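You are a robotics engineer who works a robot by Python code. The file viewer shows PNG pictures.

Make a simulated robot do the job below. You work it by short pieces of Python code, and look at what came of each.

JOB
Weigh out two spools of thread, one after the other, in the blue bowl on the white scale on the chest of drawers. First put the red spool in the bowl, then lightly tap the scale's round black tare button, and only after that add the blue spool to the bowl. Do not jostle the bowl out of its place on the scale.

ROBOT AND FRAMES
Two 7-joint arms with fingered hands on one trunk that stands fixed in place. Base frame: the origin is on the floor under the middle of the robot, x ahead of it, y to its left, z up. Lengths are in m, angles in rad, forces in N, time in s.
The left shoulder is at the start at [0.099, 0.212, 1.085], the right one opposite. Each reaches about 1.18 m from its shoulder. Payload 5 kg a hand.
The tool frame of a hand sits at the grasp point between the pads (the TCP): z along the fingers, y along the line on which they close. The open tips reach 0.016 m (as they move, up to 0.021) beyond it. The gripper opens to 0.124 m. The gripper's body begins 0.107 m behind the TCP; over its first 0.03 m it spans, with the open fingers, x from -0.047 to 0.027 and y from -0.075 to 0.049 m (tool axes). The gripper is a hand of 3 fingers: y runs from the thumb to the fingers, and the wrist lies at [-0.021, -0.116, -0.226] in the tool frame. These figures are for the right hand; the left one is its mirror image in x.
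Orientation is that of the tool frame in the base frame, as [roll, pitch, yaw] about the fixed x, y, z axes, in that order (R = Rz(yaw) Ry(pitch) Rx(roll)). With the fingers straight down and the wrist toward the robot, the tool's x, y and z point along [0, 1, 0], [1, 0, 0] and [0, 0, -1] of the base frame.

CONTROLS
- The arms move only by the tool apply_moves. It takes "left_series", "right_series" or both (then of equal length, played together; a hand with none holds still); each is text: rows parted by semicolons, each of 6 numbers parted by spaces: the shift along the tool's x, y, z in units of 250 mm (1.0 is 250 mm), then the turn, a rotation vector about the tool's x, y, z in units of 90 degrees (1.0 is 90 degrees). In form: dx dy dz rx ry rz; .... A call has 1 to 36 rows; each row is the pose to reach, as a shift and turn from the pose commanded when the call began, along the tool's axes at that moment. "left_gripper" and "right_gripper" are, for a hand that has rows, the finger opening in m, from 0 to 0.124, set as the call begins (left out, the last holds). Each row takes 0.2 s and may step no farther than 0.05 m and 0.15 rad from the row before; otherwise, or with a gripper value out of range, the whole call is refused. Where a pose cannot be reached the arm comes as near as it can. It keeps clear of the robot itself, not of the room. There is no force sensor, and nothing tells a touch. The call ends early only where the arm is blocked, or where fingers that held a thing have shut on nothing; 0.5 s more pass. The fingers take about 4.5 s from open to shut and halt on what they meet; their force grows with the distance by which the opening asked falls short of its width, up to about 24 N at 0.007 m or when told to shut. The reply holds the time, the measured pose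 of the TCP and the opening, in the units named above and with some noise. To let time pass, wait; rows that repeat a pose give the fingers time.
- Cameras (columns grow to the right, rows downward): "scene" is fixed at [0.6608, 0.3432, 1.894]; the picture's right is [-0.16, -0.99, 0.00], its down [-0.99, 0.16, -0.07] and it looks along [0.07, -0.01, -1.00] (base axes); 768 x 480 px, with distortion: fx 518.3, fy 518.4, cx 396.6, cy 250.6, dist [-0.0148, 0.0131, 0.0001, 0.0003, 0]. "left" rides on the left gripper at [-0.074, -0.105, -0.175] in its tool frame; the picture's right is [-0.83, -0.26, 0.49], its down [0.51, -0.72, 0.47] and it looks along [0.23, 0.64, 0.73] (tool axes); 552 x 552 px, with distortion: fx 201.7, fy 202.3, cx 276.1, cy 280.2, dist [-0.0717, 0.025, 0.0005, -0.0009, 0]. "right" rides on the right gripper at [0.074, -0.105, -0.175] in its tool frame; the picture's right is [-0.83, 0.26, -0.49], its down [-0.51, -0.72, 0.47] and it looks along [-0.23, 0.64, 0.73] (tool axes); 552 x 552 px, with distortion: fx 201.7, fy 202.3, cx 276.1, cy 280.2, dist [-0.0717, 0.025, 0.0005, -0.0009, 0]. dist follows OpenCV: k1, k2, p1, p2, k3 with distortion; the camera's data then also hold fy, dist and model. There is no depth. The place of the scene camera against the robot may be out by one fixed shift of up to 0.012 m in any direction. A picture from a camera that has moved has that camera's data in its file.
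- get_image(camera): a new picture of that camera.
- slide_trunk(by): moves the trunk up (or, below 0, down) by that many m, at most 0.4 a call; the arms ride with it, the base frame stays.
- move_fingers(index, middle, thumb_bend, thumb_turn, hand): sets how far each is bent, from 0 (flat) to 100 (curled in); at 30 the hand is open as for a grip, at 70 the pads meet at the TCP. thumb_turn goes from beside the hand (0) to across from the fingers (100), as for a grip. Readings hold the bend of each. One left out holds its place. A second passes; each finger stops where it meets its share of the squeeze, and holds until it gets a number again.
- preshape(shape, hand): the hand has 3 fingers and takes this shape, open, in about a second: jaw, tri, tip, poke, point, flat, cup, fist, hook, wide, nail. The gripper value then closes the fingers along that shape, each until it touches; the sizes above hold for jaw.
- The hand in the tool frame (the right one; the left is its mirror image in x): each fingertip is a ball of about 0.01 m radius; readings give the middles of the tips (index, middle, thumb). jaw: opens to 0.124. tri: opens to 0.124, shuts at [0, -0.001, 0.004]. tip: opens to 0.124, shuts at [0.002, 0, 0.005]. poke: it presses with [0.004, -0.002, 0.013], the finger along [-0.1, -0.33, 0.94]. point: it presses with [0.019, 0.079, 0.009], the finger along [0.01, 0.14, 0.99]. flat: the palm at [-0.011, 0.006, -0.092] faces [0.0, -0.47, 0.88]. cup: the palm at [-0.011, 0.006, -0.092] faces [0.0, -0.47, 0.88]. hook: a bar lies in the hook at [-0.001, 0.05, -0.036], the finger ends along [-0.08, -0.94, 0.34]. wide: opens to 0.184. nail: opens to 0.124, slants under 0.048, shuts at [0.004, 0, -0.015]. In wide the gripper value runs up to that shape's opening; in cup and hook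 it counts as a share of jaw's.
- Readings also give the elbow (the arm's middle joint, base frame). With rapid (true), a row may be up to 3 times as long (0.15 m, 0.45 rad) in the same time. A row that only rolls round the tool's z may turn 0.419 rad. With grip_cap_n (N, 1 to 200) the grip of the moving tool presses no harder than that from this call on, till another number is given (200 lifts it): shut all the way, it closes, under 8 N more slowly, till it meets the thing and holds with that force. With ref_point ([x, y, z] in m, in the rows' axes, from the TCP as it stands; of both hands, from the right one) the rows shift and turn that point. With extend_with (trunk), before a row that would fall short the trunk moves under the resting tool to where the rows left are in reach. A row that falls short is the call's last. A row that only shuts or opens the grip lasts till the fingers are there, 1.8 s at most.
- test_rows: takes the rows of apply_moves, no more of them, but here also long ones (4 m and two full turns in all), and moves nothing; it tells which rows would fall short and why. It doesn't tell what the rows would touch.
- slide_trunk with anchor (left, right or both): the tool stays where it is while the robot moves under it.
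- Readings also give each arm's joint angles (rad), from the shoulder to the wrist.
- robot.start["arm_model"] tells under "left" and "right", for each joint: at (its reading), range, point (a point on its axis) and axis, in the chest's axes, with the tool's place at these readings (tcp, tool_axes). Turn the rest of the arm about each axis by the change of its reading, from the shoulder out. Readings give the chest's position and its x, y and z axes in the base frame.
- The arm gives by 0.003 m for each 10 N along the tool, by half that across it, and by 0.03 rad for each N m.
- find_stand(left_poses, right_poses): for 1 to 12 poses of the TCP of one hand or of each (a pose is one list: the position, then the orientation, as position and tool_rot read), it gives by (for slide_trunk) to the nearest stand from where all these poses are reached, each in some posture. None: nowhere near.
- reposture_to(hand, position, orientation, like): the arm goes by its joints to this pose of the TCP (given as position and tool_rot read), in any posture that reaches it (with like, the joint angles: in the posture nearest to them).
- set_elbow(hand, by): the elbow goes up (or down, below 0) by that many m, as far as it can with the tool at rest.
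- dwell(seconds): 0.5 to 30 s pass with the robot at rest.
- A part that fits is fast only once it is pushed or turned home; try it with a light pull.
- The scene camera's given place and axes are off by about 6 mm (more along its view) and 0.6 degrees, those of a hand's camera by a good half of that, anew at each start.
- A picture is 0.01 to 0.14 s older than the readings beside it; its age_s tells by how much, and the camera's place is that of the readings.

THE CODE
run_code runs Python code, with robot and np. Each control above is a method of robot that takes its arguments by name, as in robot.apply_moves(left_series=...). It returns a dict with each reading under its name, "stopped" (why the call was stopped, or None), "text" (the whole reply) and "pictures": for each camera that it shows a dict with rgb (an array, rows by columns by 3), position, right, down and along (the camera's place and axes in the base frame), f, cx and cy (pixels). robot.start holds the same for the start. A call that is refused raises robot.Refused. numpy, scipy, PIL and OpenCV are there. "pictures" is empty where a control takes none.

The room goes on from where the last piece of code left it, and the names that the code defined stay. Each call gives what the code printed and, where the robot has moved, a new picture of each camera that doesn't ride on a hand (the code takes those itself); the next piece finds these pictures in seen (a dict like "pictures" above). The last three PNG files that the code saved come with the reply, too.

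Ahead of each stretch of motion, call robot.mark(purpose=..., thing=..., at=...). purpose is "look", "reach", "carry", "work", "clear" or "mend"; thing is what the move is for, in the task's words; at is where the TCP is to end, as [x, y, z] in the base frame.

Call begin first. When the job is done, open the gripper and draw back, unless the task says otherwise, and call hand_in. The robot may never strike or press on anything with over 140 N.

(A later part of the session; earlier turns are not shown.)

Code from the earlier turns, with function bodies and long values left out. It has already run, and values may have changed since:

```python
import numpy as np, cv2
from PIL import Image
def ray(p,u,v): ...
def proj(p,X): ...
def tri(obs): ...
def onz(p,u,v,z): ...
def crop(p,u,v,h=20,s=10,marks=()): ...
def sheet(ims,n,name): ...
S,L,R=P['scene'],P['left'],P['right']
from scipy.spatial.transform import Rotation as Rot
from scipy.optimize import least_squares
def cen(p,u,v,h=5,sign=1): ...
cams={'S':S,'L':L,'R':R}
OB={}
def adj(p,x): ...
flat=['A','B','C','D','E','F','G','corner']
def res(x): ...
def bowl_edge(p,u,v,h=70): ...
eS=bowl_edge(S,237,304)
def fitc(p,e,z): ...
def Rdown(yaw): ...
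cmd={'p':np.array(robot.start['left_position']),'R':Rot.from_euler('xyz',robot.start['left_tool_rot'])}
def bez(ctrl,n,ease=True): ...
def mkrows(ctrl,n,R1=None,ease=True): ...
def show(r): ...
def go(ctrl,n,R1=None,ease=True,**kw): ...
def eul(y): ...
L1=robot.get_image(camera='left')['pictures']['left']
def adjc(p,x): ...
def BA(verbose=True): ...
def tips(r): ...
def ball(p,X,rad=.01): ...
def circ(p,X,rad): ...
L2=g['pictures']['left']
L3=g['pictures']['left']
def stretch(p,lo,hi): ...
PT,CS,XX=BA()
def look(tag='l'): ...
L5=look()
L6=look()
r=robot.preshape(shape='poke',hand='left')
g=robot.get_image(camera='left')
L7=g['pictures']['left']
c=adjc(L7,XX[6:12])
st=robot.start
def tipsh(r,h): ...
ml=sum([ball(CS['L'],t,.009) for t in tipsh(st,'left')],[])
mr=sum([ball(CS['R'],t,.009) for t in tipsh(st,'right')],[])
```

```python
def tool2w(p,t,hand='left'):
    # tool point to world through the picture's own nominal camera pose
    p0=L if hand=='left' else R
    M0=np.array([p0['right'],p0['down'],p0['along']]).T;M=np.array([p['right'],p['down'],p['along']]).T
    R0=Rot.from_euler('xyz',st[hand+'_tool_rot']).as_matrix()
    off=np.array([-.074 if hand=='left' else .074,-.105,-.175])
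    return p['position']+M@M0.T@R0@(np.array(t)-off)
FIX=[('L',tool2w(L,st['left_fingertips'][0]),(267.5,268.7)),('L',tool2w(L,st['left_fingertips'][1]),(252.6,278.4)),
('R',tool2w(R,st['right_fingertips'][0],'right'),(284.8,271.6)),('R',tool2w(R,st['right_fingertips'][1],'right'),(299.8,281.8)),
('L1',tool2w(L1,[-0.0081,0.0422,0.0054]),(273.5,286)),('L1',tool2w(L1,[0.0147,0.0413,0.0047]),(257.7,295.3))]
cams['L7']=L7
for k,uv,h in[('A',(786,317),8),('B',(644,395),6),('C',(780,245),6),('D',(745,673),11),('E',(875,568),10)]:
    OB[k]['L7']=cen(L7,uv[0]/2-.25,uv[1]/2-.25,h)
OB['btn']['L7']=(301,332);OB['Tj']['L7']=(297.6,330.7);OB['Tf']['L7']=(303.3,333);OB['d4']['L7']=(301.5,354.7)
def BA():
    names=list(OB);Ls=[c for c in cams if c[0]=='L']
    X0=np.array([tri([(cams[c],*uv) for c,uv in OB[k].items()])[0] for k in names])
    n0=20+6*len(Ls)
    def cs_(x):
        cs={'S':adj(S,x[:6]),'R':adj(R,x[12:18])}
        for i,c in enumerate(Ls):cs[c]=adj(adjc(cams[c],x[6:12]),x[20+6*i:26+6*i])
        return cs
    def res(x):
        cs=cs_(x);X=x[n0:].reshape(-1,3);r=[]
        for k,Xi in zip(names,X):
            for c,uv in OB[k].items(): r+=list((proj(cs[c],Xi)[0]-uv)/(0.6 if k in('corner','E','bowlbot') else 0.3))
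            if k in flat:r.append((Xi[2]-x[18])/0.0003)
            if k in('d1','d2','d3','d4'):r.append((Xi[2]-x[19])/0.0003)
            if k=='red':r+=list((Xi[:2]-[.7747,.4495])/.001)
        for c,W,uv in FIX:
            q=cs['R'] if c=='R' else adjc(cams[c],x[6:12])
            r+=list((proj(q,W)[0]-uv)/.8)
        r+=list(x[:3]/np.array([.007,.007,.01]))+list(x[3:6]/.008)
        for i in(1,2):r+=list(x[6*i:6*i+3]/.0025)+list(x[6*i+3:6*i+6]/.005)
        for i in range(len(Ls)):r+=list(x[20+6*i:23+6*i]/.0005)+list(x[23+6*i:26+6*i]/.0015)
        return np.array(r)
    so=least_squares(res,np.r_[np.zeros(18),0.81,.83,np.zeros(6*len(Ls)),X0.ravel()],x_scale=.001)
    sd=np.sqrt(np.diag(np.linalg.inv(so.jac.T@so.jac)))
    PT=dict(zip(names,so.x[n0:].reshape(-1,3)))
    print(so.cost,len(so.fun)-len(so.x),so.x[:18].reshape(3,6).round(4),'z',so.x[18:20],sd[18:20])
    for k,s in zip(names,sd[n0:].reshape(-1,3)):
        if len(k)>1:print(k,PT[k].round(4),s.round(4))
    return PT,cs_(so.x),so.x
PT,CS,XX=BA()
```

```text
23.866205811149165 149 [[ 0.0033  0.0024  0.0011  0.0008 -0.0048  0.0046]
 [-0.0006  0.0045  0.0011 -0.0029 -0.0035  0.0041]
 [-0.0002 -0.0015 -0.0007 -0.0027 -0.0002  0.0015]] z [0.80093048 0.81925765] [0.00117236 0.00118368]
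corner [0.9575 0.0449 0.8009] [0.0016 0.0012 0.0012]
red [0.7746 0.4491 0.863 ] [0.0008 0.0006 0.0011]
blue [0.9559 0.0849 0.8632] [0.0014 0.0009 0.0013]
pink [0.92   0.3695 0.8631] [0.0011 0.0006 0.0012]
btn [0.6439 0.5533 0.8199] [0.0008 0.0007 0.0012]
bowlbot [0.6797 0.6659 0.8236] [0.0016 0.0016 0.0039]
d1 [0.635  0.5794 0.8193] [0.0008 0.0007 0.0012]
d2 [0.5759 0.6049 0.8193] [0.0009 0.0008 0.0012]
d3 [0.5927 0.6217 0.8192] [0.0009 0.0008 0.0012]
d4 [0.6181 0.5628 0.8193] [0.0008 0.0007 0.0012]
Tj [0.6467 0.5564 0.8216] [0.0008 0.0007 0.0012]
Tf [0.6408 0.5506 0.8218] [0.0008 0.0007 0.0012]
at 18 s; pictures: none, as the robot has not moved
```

```python
def gopts(pts,**kw):
    pts=np.array(pts,float)
    s='; '.join(' '.join('%.5f'%x for x in np.r_[cmd['R'].inv().apply(q-cmd['p'])/.25,0,0,0]) for q in pts)
    r=robot.apply_moves(left_series=s,**kw);cmd['p']=pts[-1].copy();show(r);return r
robot.mark(purpose='work',thing='tare button',at=[.638,.557,.834])
x,y=.6368,.5567
r=gopts([[.643,.5575,.866],[.639,.557,.856],[x,y,.847],[x,y,.841],[x,y,.8365],[x,y,.8333],[x,y,.8333],[x,y,.8333],[x,y,.841],[x,y,.857],[x,y,.868]])
L8=look()
```

```text
{'stopped': None, 'clock': 20.9, 'left_position': [0.6386, 0.5586, 0.8654], 'left_tool_rot': [3.141, 0.001, 1.571], 'left_finger_gap': 0.0002, 'left_fingertips': [[-0.0058, 0.0013, 0.005], [0.0128, -0.0035, -0.057], [-0.0082, -0.0051, -0.0496]], 'left_elbow': [0.0975, 0.6862, 1.0175], 'left_joint angles': [0.169, 1.403, 0.59, 1.993, 1.265, -1.133, 0.361], 'right_position': [0.6431, 0.0155, 1.1233]}
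[0.5344 0.4837 1.0407]
at 21 s; pictures: scene, l.png
```

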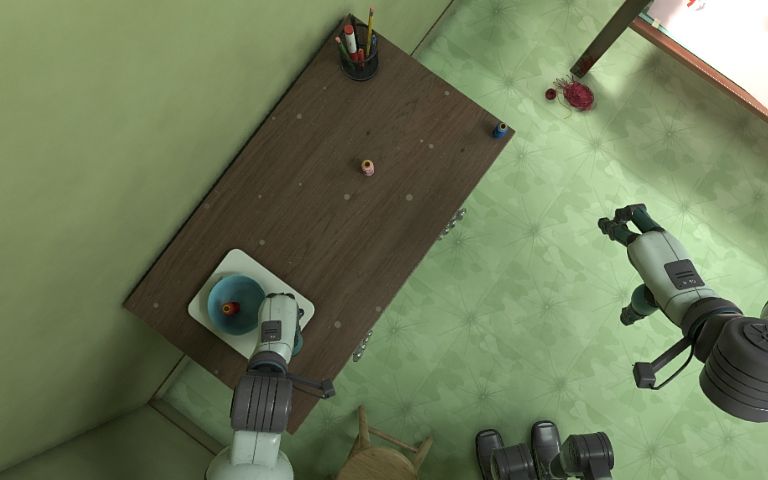

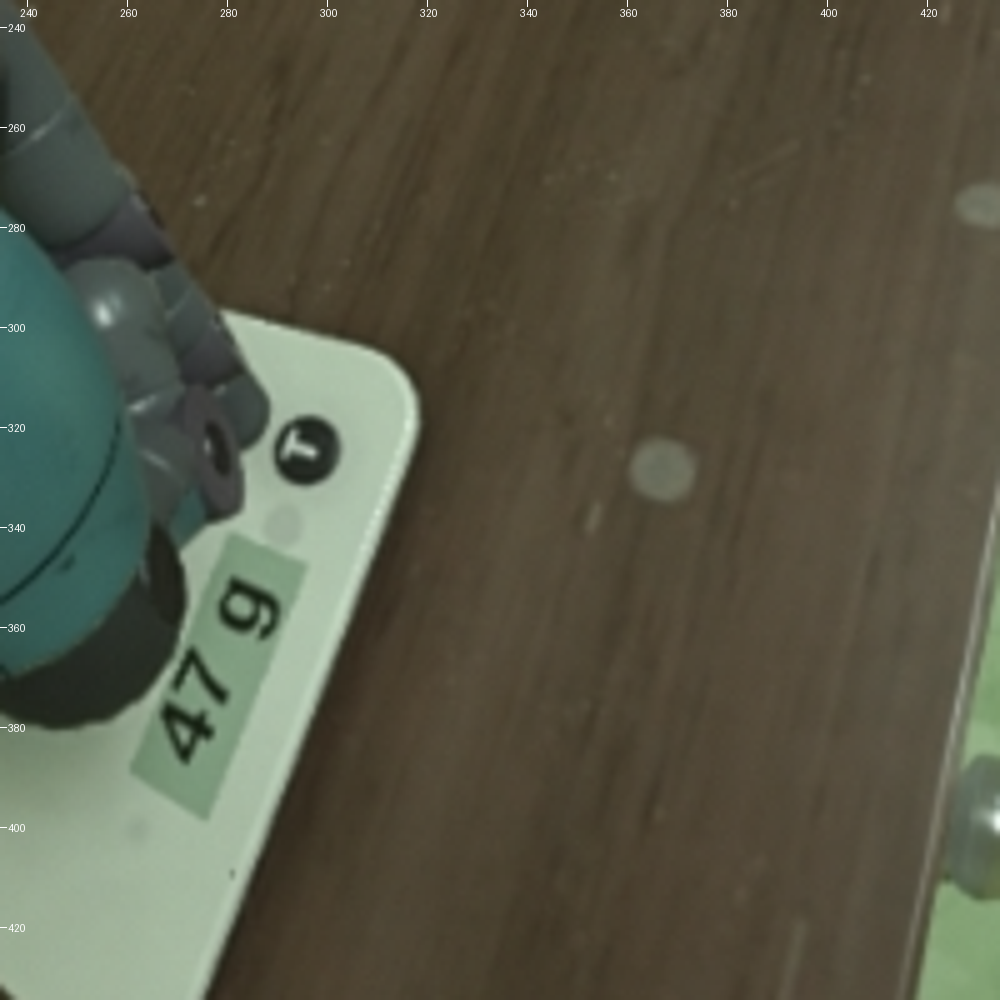

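```python
r=robot.dwell(seconds=0.8);show(r)
L8=look();c=adjc(L8,XX[6:12]);t=tool2w(L8,r['left_fingertips'][0]);print(t,tips(r)[0])
crop(L8,285,325,30,15,ball(c,t,.009)+circ(c,[.644,.5537,.8217],.009)).save('a.png')
```

```text
{'stopped': None, 'clock': 21.7, 'left_position': [0.6387, 0.5585, 0.865], 'left_tool_rot': [3.141, 0.001, 1.571], 'left_finger_gap': 0.0002, 'left_fingertips': [[-0.0058, 0.0013, 0.005], [0.0128, -0.0035, -0.057], [-0.0082, -0.0051, -0.0496]], 'left_elbow': [0.0975, 0.6862, 1.0175], 'left_joint angles': [0.169, 1.403, 0.59, 1.993, 1.265, -1.133, 0.361], 'right_position': [0.6432, 0.0155, 1.1232]}
[0.5347 0.4837 1.0404]
[0.64111572 0.55170392 0.86040727] [0.64000415 0.55269527 0.86000657]
at 22 s; pictures: scene, l.png, a.png
```

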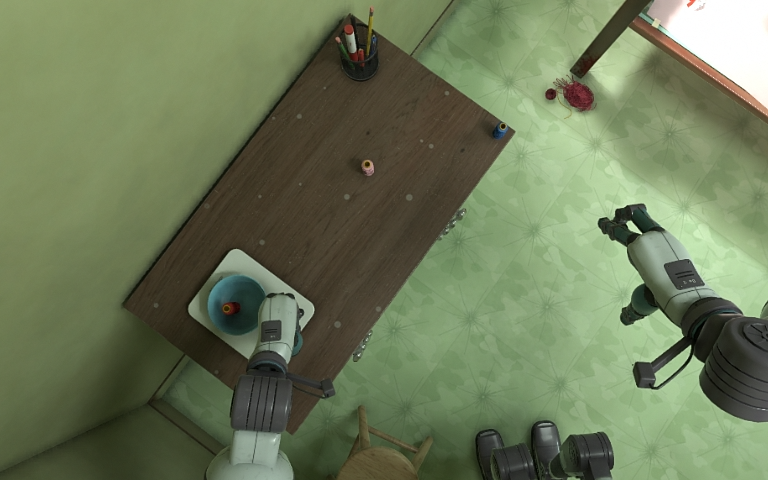

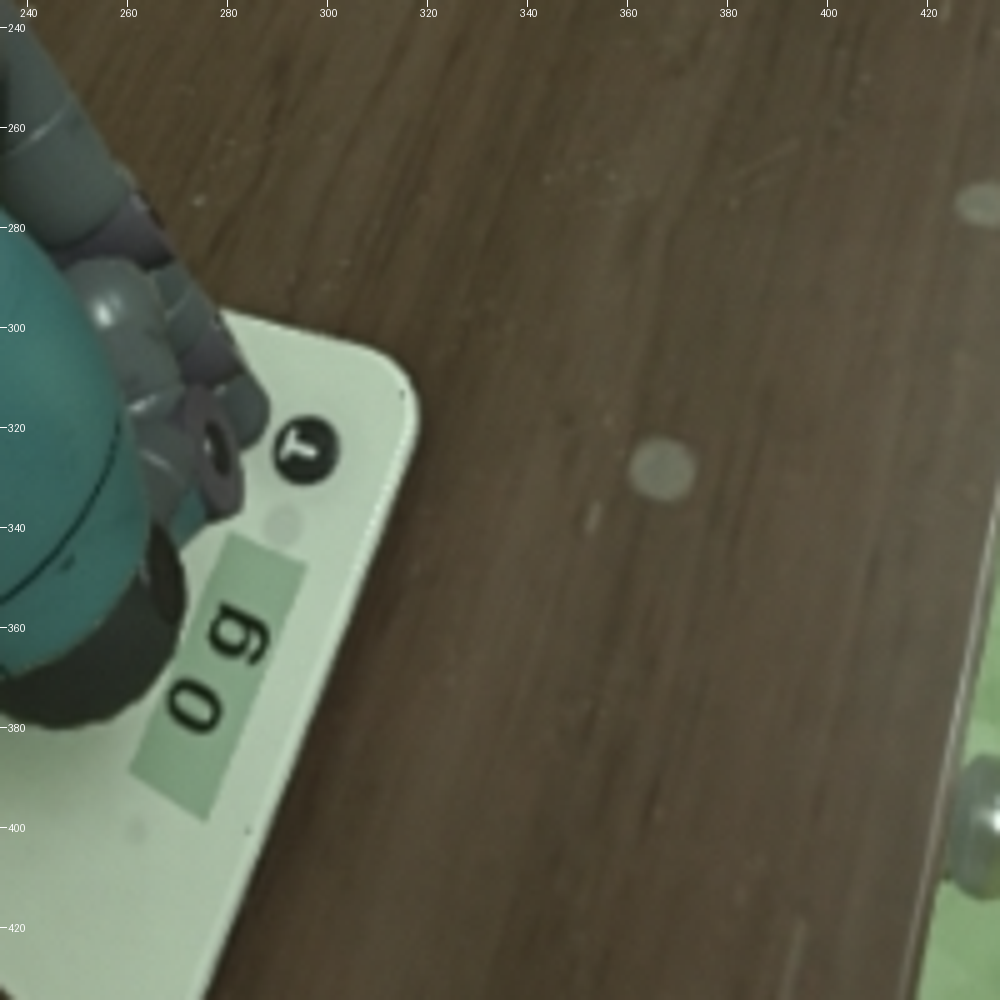

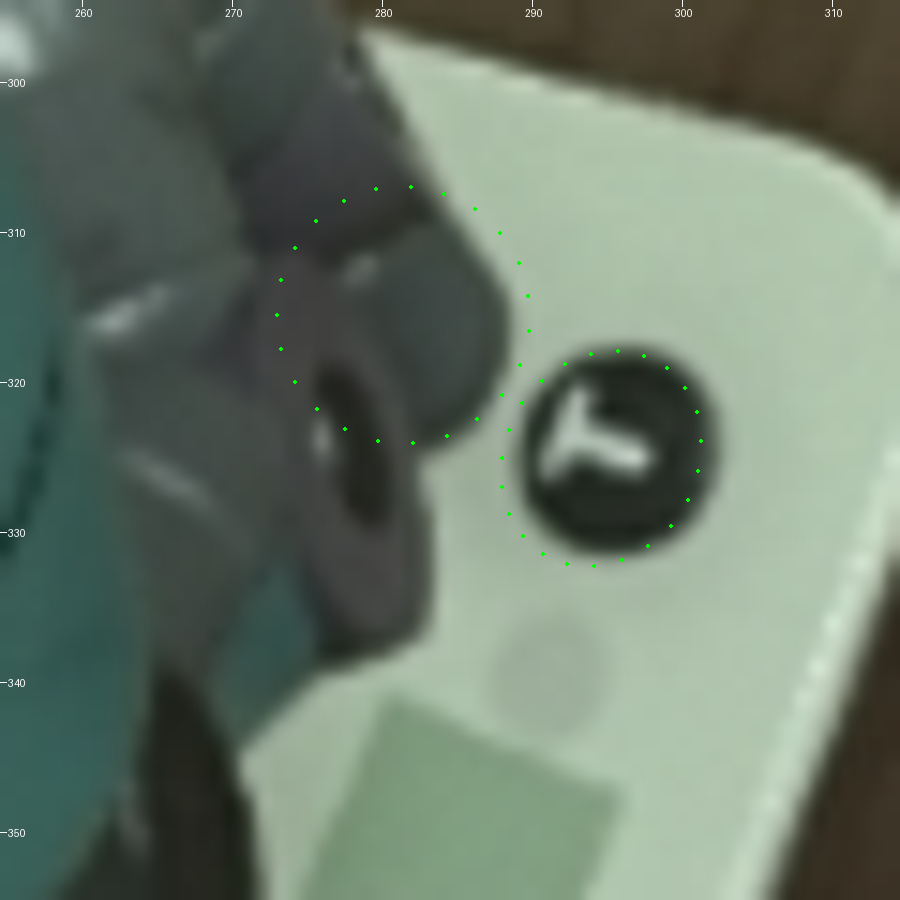

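```python
ctrl=[[.68,.5,.98],[.95,.16,.99],[.9545,.081,.915]]
s,pts=mkrows(ctrl,21,Rdown(-15));t=robot.test_rows(left_series=s)['text'];print(t)
if t.startswith('every row'):
    robot.mark(purpose='reach',thing='blue spool',at=[.956,.081,.847])
    r=robot.preshape(shape='jaw',hand='left');show(r)
    r=go(ctrl,21,Rdown(-15),left_gripper=0.065)
    g=robot.get_image(camera='left');L9=g['pictures']['left'];print(L9['position'],tool2w(L9,[0,0,0]))
    c=adjc(L9,XX[6:12])
    crop(L9,280,325,55,9,sum([ball(c,tool2w(L9,t),.009) for t in r['left_fingertips']],[])+circ(c,np.r_[PT['blue'][:2],XX[18]+.006],.011)+circ(c,PT['blue'],.0072)).save('a.png')
    Image.fromarray(L9['rgb']).resize((1104,1104),Image.LANCZOS).save('l.png')
```

```text
every row is in reach
left fingertips at the last pose, as now bent (base frame): [[0.955, 0.076, 0.91], [0.954, 0.094, 0.971], [0.948, 0.074, 0.964]]
{'stopped': None, 'clock': 22.6, 'left_position': [0.6388, 0.5585, 0.865], 'left_tool_rot': [3.141, 0.001, 1.571], 'left_finger_gap': 0.115, 'left_fingertips': [[-0.0076, 0.0653, 0.0063], [0.0152, 0.0639, 0.0049], [0.0001, -0.068, 0.0028]], 'left_elbow': [0.0975, 0.6862, 1.0175], 'left_joint angles': [0.169, 1.405, 0.59, 1.993, 1.267, -1.133, 0.361], 'right_position': [0.6432, 0.0155, 1.1232]}
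{'stopped': None, 'clock': 28.8, 'left_position': [0.9542, 0.0808, 0.9138], 'left_tool_rot': [-3.134, -0.003, 1.308], 'left_finger_gap': 0.0641, 'left_fingertips': [[-0.0087, 0.0419, 0.0044], [0.0156, 0.0421, 0.0048], [0.0005, -0.0435, 0.0026]], 'left_elbow': [0.5284, 0.3498, 0.9234], 'left_joint angles': [1.785, 0.342, -0.705, 1.379, 0.709, -1.529, 0.349], 'right_position': [0.6431, 0.0156, 1.1233]}
[0.8336 0.0341 1.0887] [0.95359526 0.0793309  0.91353505]
at 29 s; pictures: scene, a.png, l.png
```

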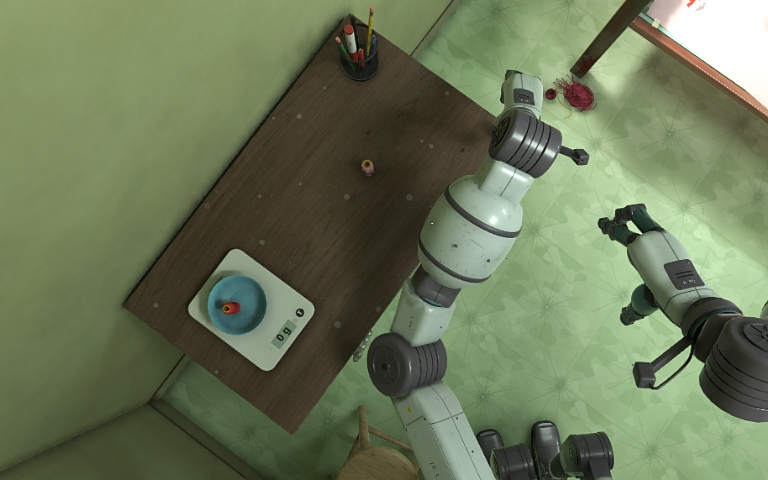

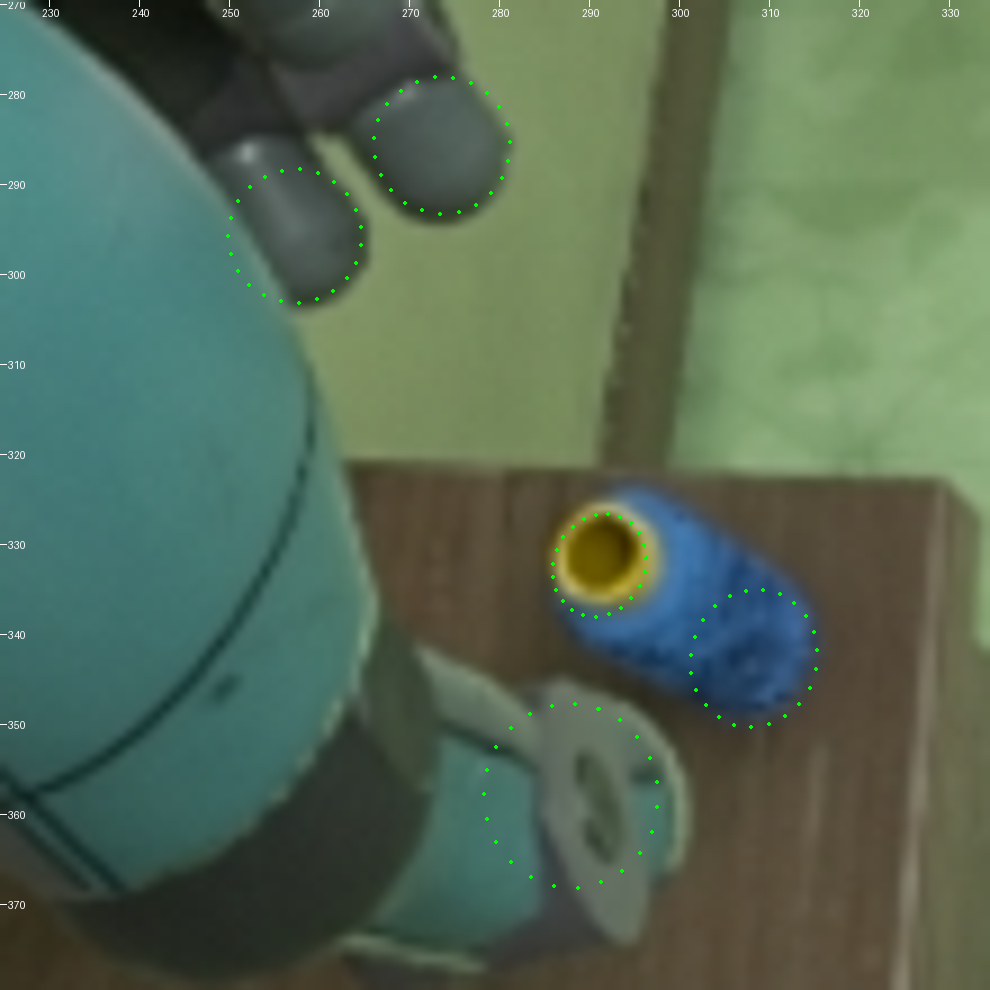

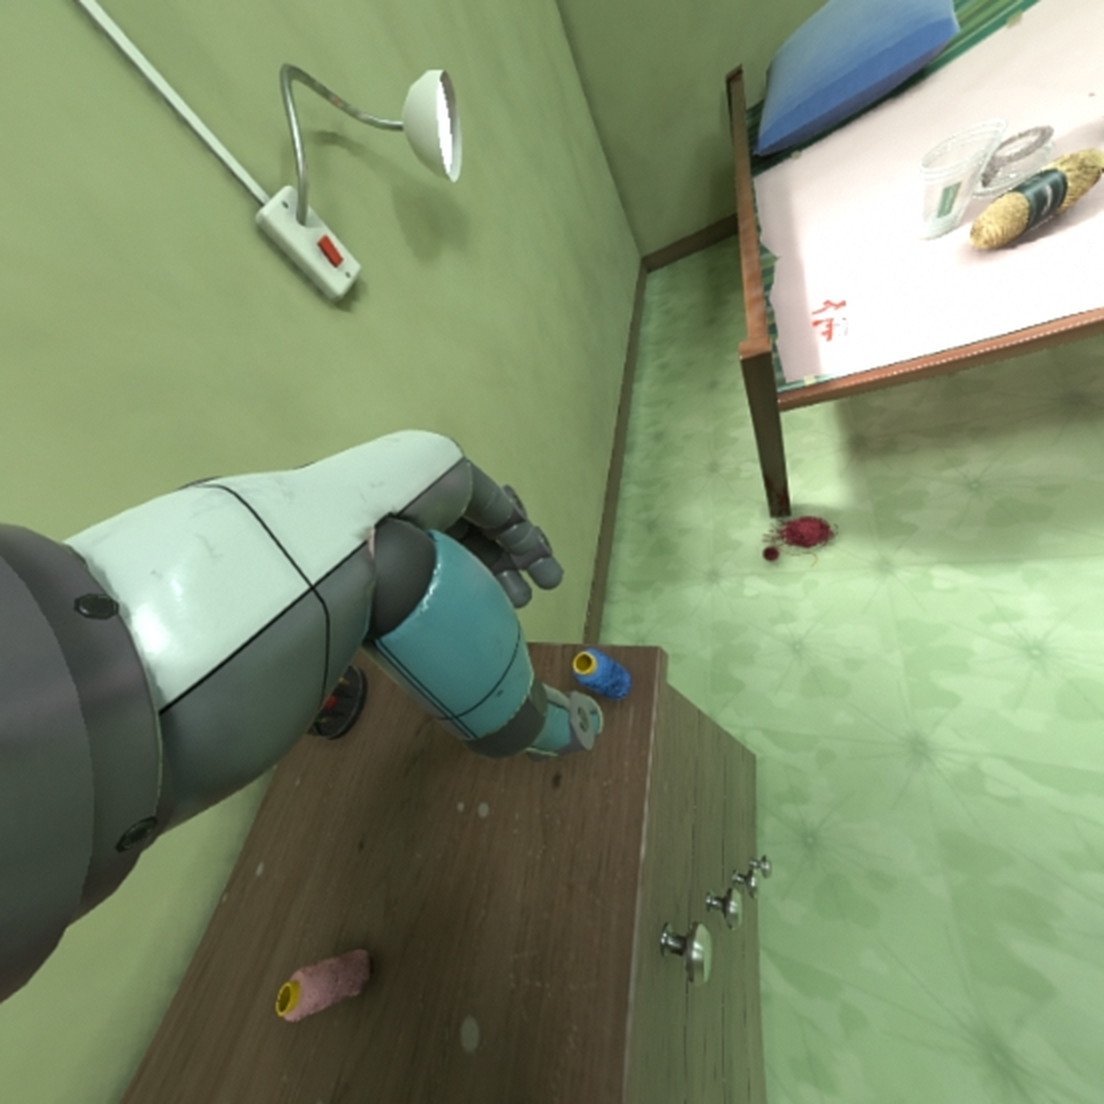

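```python
b=onz(c,291.3,330.8,.863);print(b)
tgt=b[:2]-np.array([-.0005,.0043])+np.array([.0005,.0008])
r=go([[tgt[0],tgt[1],.885],[tgt[0],tgt[1],.8485]],5)
g=robot.get_image(camera='left');L10=g['pictures']['left'];print(L10['position'],tool2w(L10,[0,0,0]))
sheet([crop(L10,280,325,45,8),crop(L2,280,325,45,8)],2,'a.png')
```

```text
[0.9573 0.0837 0.863 ]
{'stopped': None, 'clock': 30.1, 'left_position': [0.9567, 0.082, 0.8473], 'left_tool_rot': [-3.134, -0.002, 1.309], 'left_finger_gap': 0.0641, 'left_fingertips': [[-0.0087, 0.0419, 0.0044], [0.0156, 0.0421, 0.0048], [0.0005, -0.0435, 0.0026]], 'left_elbow': [0.5115, 0.3527, 0.8904], 'left_joint angles': [1.703, 0.349, -0.714, 1.379, 0.672, -1.449, 0.344], 'right_position': [0.6431, 0.0156, 1.1233]}
[0.8362 0.0381 1.023 ] [0.95637158 0.08330992 0.84794459]
at 30 s; pictures: scene, a.png
```

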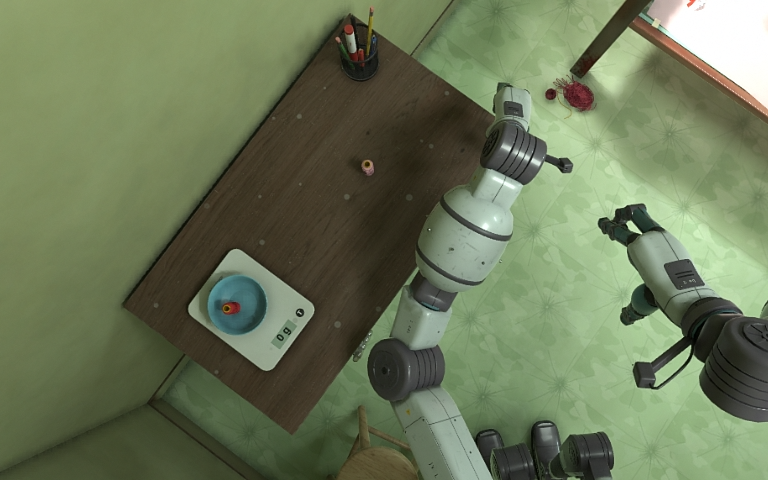

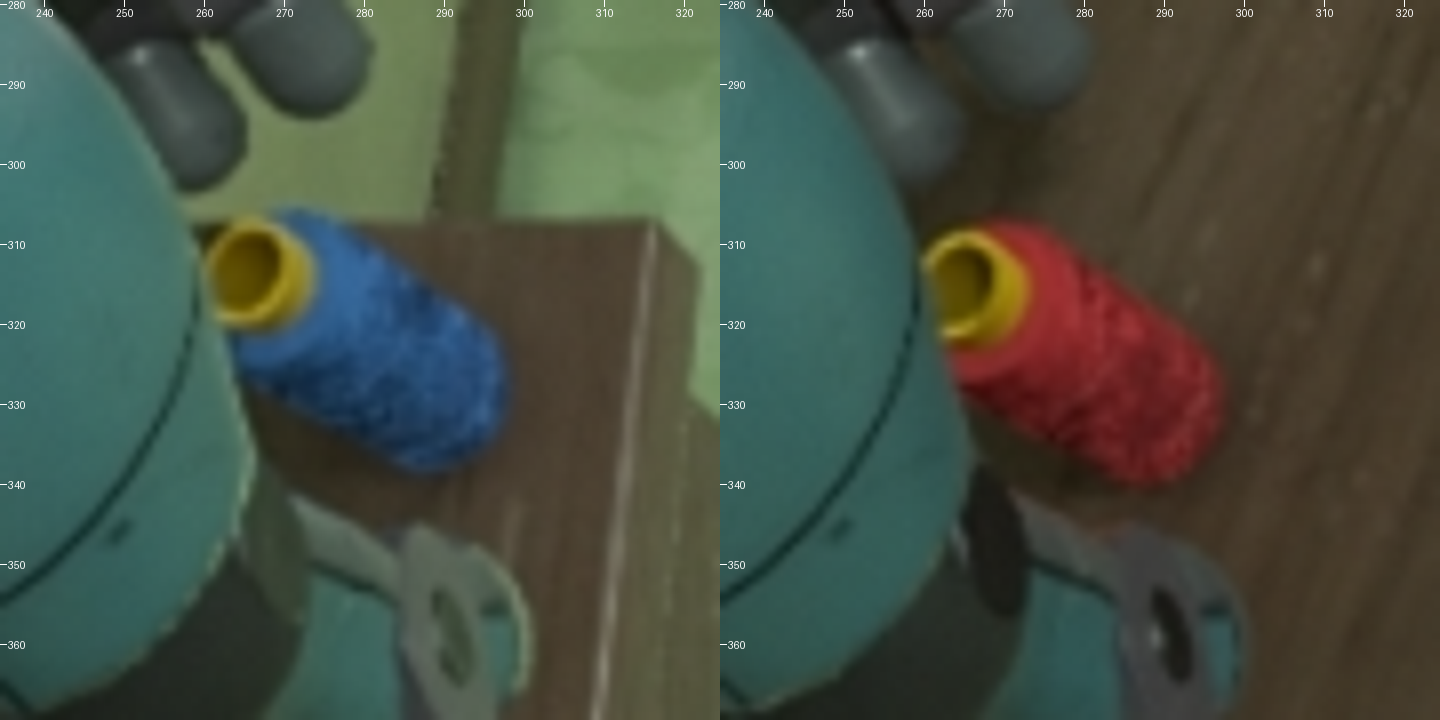

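```python
S2=seen['scene']
q=cmd['p']+[.0008,-.0018,0]
r=gopts([q,q],left_gripper=0.0,grip_cap_n=6)
g=robot.get_image(camera='left');L11=g['pictures']['left'];print(L11['position'],tool2w(L11,[0,0,0]))
sheet([crop(L11,280,325,40,8),crop(L3,280,325,40,8),crop(S2,238,305,40,8),crop(L7,200,345,40,8)],2,'a.png')
print(fitc(CS['S'],eS,.863),fitc(CS['S'],bowl_edge(S2,250,295),.863))
```

```text
{'stopped': None, 'clock': 31.0, 'left_position': [0.9582, 0.0792, 0.847], 'left_tool_rot': [-3.134, -0.002, 1.309], 'left_finger_gap': 0.0447, 'left_fingertips': [[-0.0088, 0.0319, 0.0057], [0.0153, 0.0302, 0.0057], [-0.0007, -0.0341, 0.003]], 'left_elbow': [0.5158, 0.3526, 0.8893], 'left_joint angles': [1.707, 0.344, -0.716, 1.37, 0.67, -1.447, 0.344], 'right_position': [0.6431, 0.0156, 1.1233]}
[0.8377 0.0341 1.0227] [0.95786821 0.07896329 0.8475771 ]
[0.6786 0.6653 0.0599] [0.6786 0.6655 0.0596]
at 32 s; pictures: scene, a.png
```

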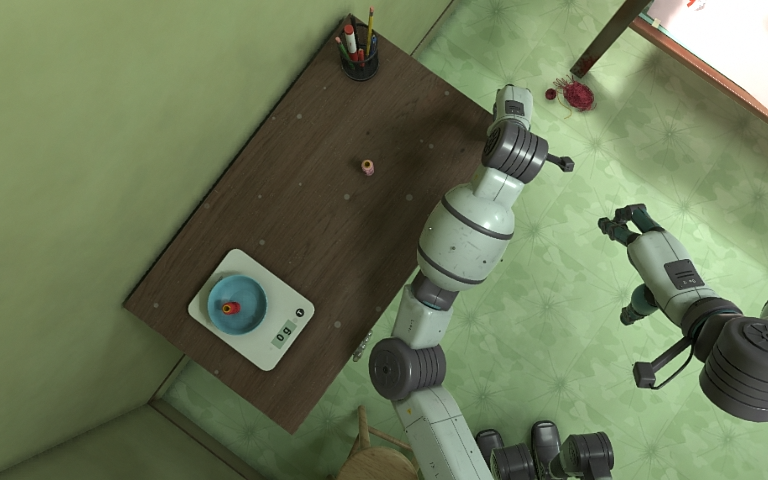

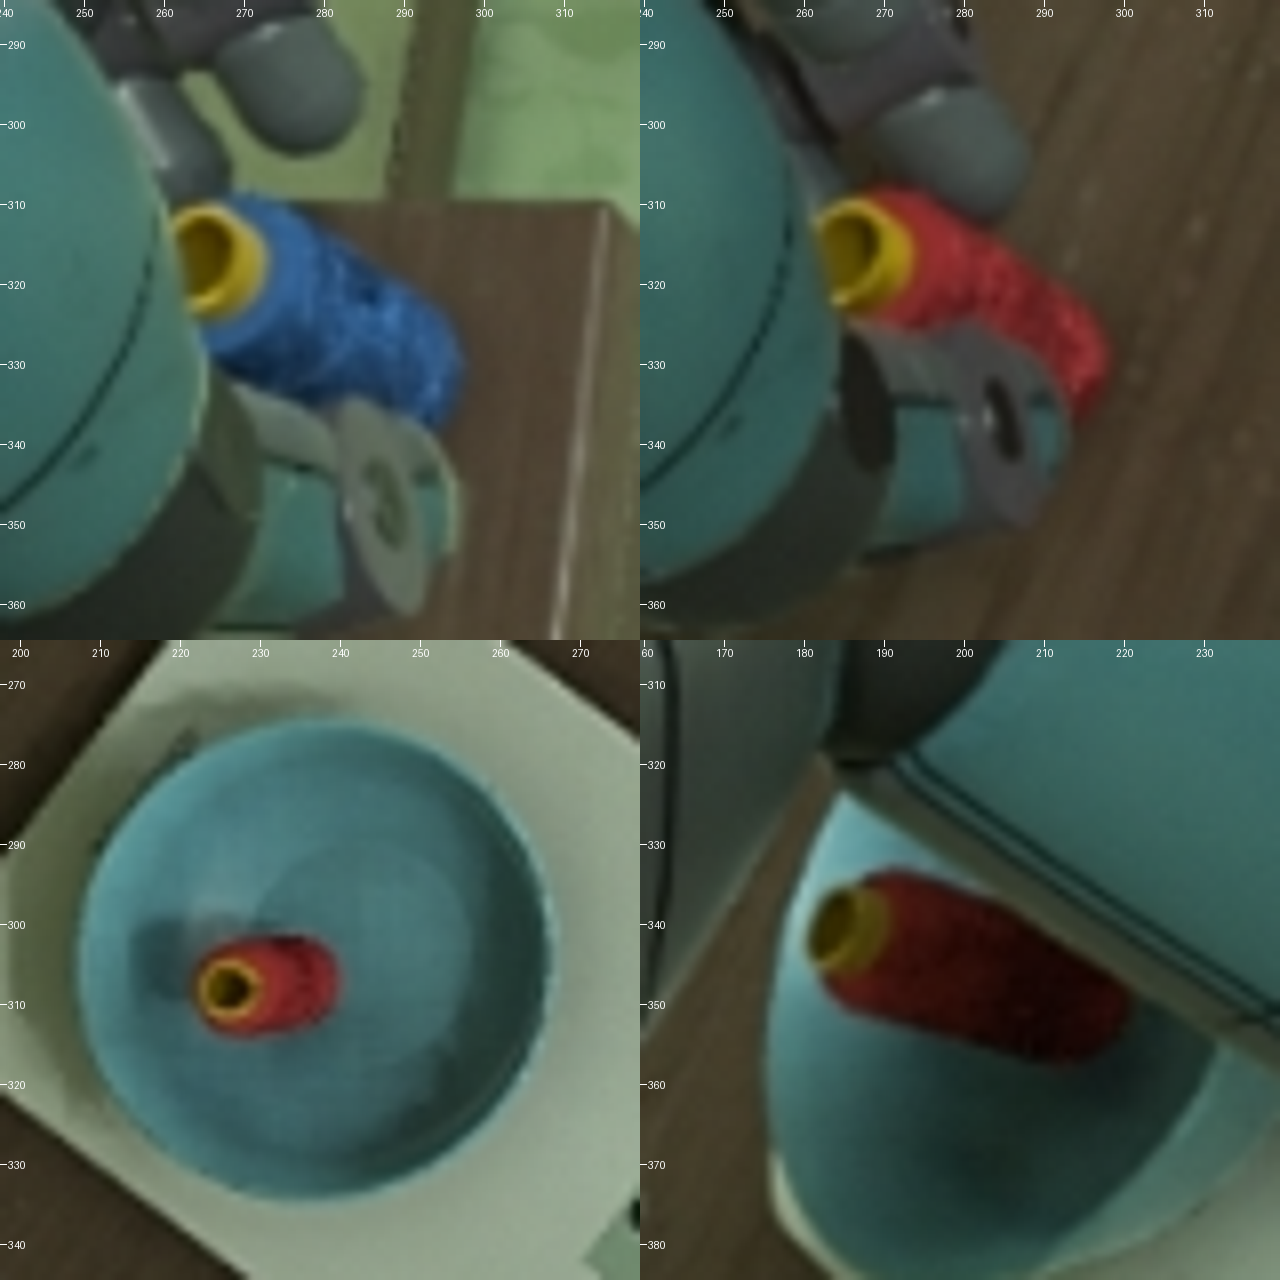

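```python
r=gopts([cmd['p'].copy()],left_gripper=0.0,grip_cap_n=6)
g=robot.get_image(camera='left');L11=g['pictures']['left'];print(L11['position'],tool2w(L11,[0,0,0]))
sheet([crop(L11,280,325,40,8),crop(L3,280,325,40,8)],2,'a.png')
print('red top',tri([(CS['S'],226,308),(CS['L7'],184,340.3),(adjc(L6,XX[6:12]),265.8,315.6)]))
print(tool2w(L3,[0,0,0]),tool2w(L5,[0,0,0]),tool2w(L6,[0,0,0]))
```

```text
{'stopped': None, 'clock': 32.6, 'left_position': [0.9582, 0.0793, 0.8474], 'left_tool_rot': [-3.136, -0.002, 1.309], 'left_finger_gap': 0.0099, 'left_fingertips': [[-0.0095, 0.0121, 0.0054], [0.0163, 0.0144, 0.006], [-0.001, -0.0202, 0.0034]], 'left_elbow': [0.5158, 0.3526, 0.8893], 'left_joint angles': [1.707, 0.344, -0.716, 1.37, 0.67, -1.447, 0.344], 'right_position': [0.643, 0.0155, 1.1233]}
[0.8376 0.0341 1.0231] [0.95786591 0.07898868 0.84805439]
red top (array([0.6745, 0.6811, 0.8865]), [0.0006, 0.0002, 0.0007])
[0.77557549 0.44510672 0.84813039] [0.67730852 0.67780332 0.87300416] [0.67604247 0.67884038 0.87230872]
at 33 s; pictures: scene, a.png
```

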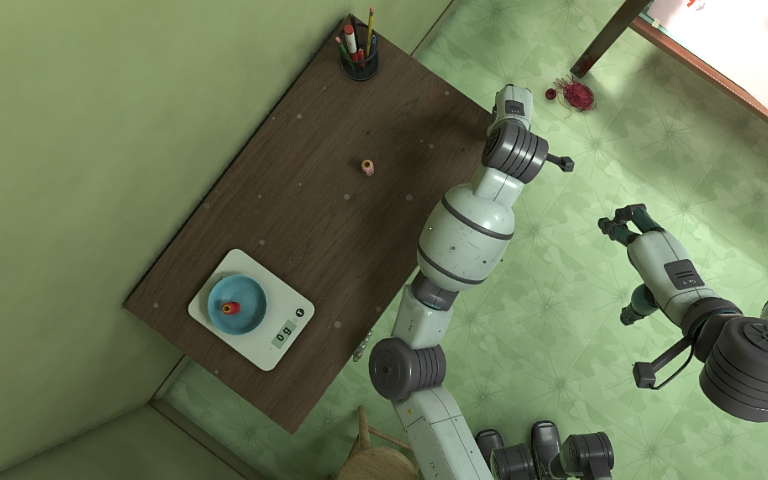

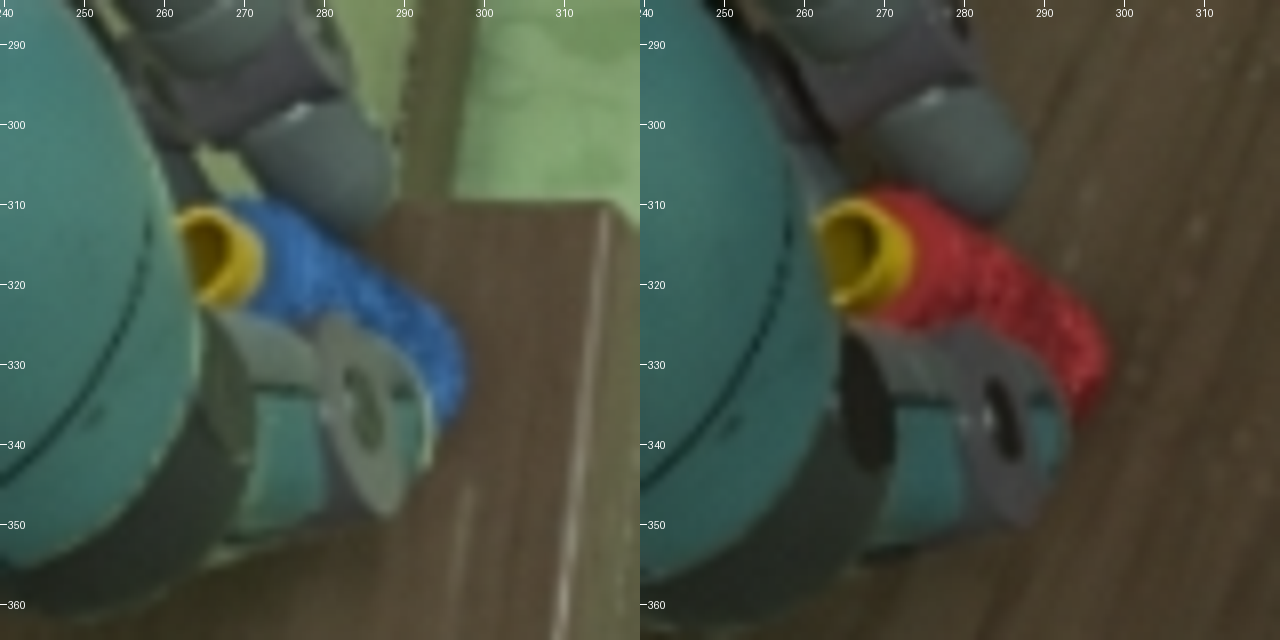

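```python
p0=cmd['p'].copy()
ctrl=[[p0[0],p0[1],1.02],[.86,.27,1.0],[.682,.646,1.04],[.682,.646,.94]]
s,pts=mkrows(ctrl,26,Rdown(0));print(pts.round(3)[::2]);t=robot.test_rows(left_series=s)['text'];print(t)
if t.startswith('every row'):
    robot.mark(purpose='carry',thing='blue spool',at=[.684,.646,.872])
    r=go(ctrl,26,Rdown(0))
    L12=look();print(tool2w(L12,[0,0,0]))
```

```text
[[0.959 0.078 0.851]
 [0.958 0.08  0.872]
 [0.952 0.092 0.91 ]
 [0.934 0.129 0.951]
 [0.904 0.188 0.978]
 [0.868 0.26  0.994]
 [0.83  0.338 1.003]
 [0.792 0.417 1.005]
 [0.756 0.491 1.003]
 [0.725 0.556 0.995]
 [0.701 0.607 0.982]
 [0.686 0.638 0.961]
 [0.682 0.646 0.943]]
every row is in reach
left fingertips at the last pose, as now bent (base frame): [[0.696, 0.637, 0.935], [0.697, 0.662, 0.934], [0.663, 0.645, 0.936]]
{'stopped': None, 'clock': 38.2, 'left_position': [0.6813, 0.6456, 0.9393], 'left_tool_rot': [-3.139, 0.001, 1.567], 'left_finger_gap': 0.0116, 'left_fingertips': [[-0.0095, 0.0121, 0.0054], [0.015, 0.014, 0.0054], [-0.001, -0.0202, 0.0034]], 'left_elbow': [0.179, 0.6671, 0.948], 'left_joint angles': [0.941, 1.222, 0.197, 1.716, 1.223, -1.468, 0.066], 'right_position': [0.6432, 0.0156, 1.1232]}
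[0.5772 0.5719 1.1127]
[0.68224248 0.64555416 0.93757581]
at 38 s; pictures: scene, l.png
```

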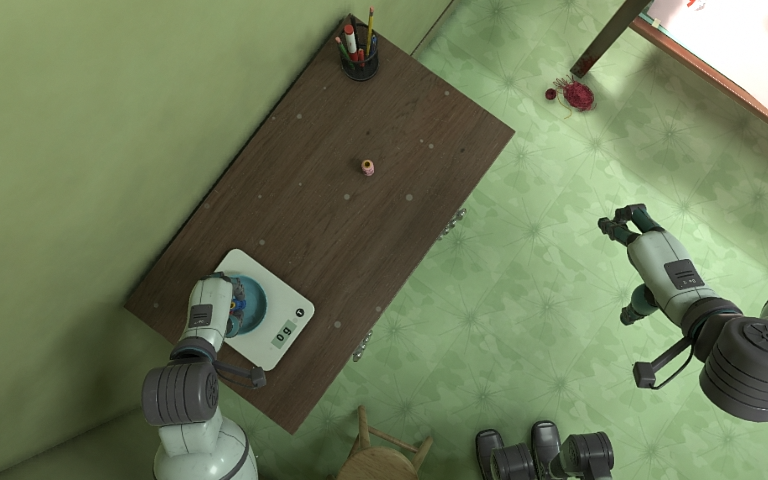

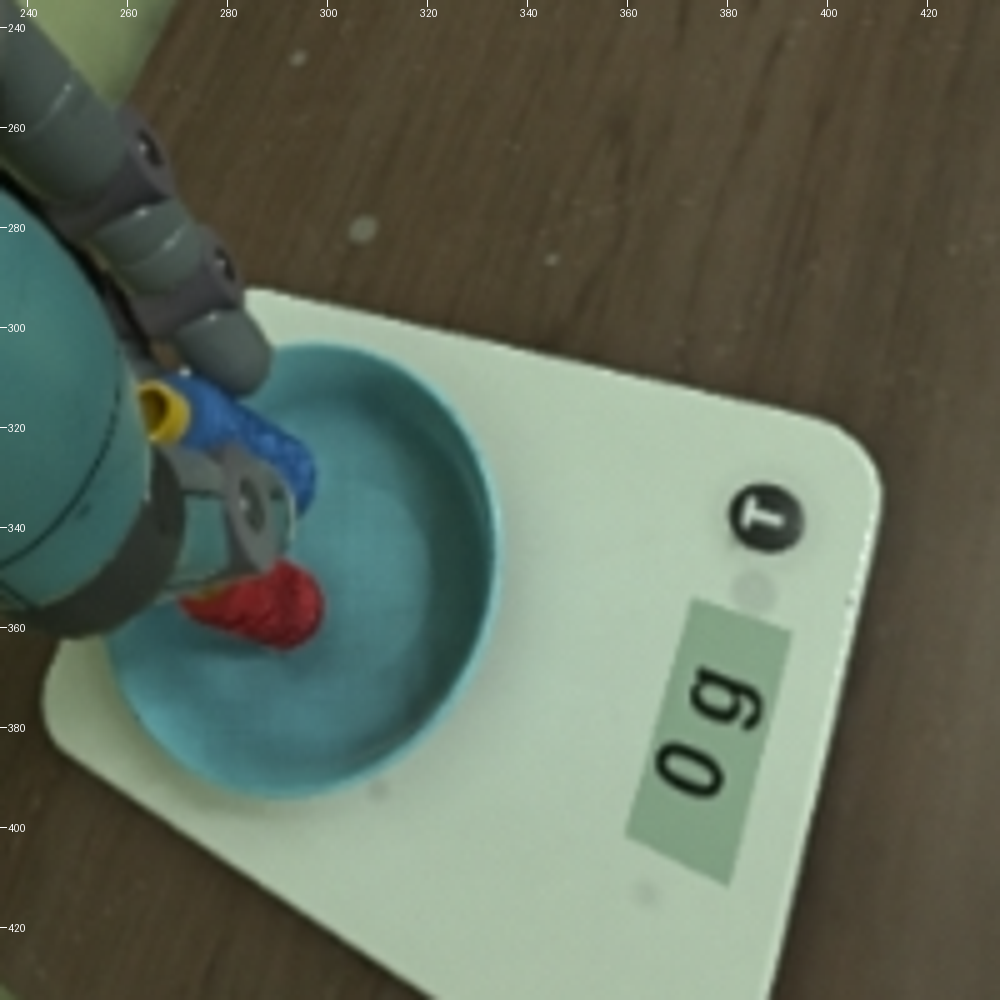

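```python
r=go([[.683,.646,.8718]],7)
L13=look();print(tool2w(L13,[0,0,0]))
```

```text
{'stopped': None, 'clock': 40.0, 'left_position': [0.6833, 0.6454, 0.8726], 'left_tool_rot': [-3.139, -0.001, 1.569], 'left_finger_gap': 0.0121, 'left_fingertips': [[-0.0095, 0.0121, 0.0054], [0.015, 0.0134, 0.0055], [-0.001, -0.0202, 0.0034]], 'left_elbow': [0.1672, 0.6514, 0.9121], 'left_joint angles': [0.817, 1.159, 0.244, 1.726, 1.164, -1.396, 0.044], 'right_position': [0.6428, 0.0153, 1.1234]}
[0.5787 0.5704 1.0478]
[0.68357288 0.64448576 0.87276861]
at 40 s; pictures: scene, l.png
```

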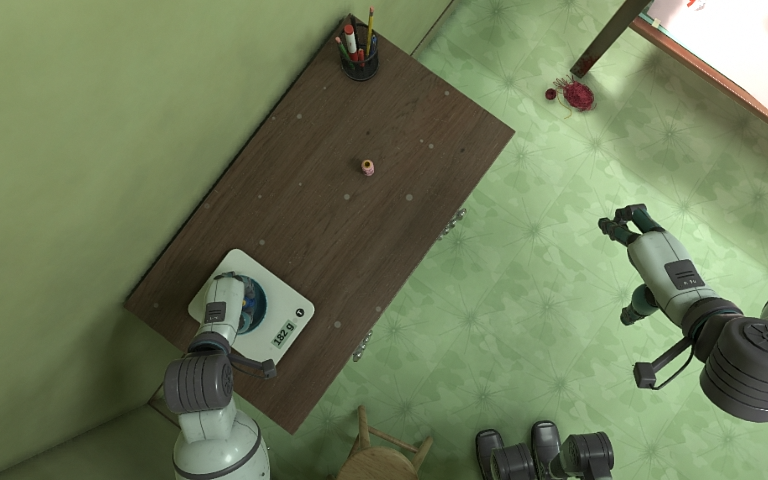

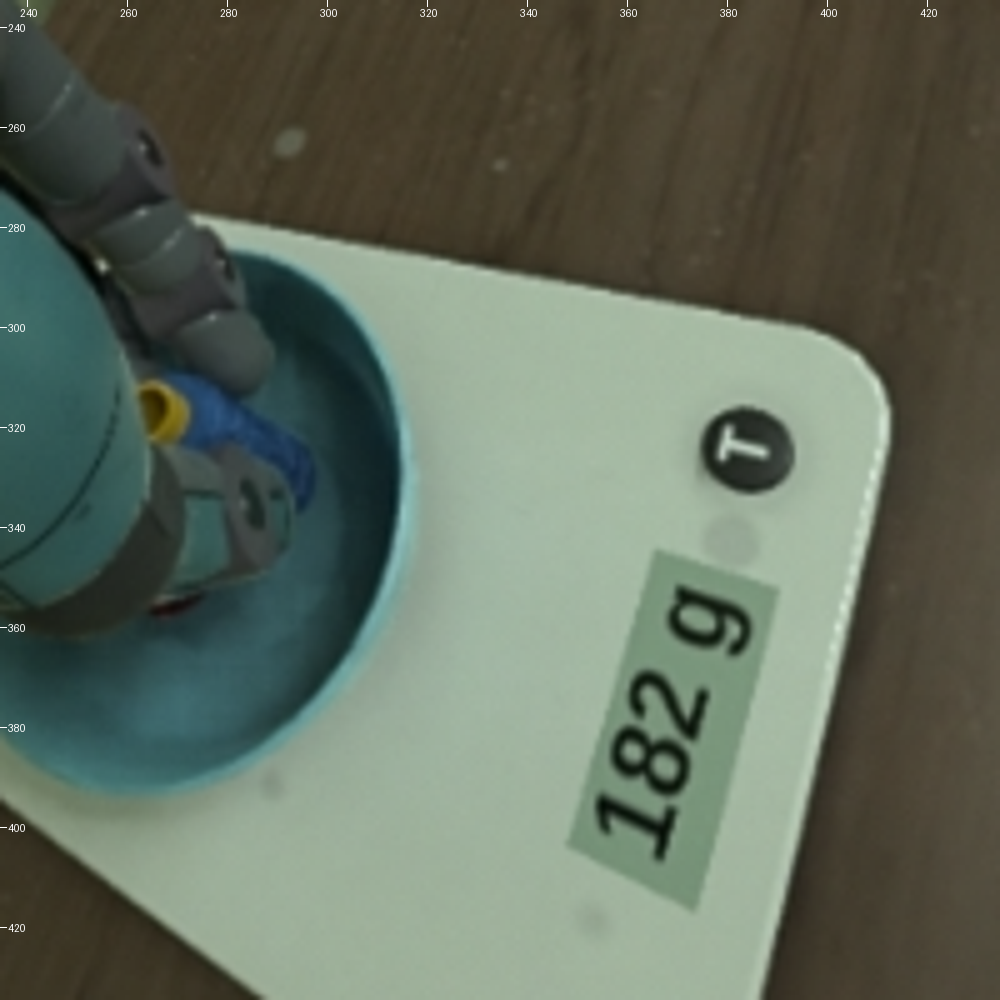

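```python
robot.mark(purpose='clear',thing='blue spool',at=[.56,.62,1.05])
r=gopts([[.683,.646,.8724]]*2,left_gripper=0.04)
L14=look()
```

```text
{'stopped': None, 'clock': 41.6, 'left_position': [0.6828, 0.6452, 0.8727], 'left_tool_rot': [-3.139, -0.001, 1.567], 'left_finger_gap': 0.0392, 'left_fingertips': [[-0.009, 0.0286, 0.0049], [0.0145, 0.0292, 0.0055], [0.0001, -0.0307, 0.0037]], 'left_elbow': [0.1702, 0.6546, 0.9089], 'left_joint angles': [0.815, 1.159, 0.244, 1.724, 1.162, -1.396, 0.042], 'right_position': [0.6431, 0.0156, 1.1232]}
[0.5787 0.5715 1.0468]
at 42 s; pictures: scene, l.png
```

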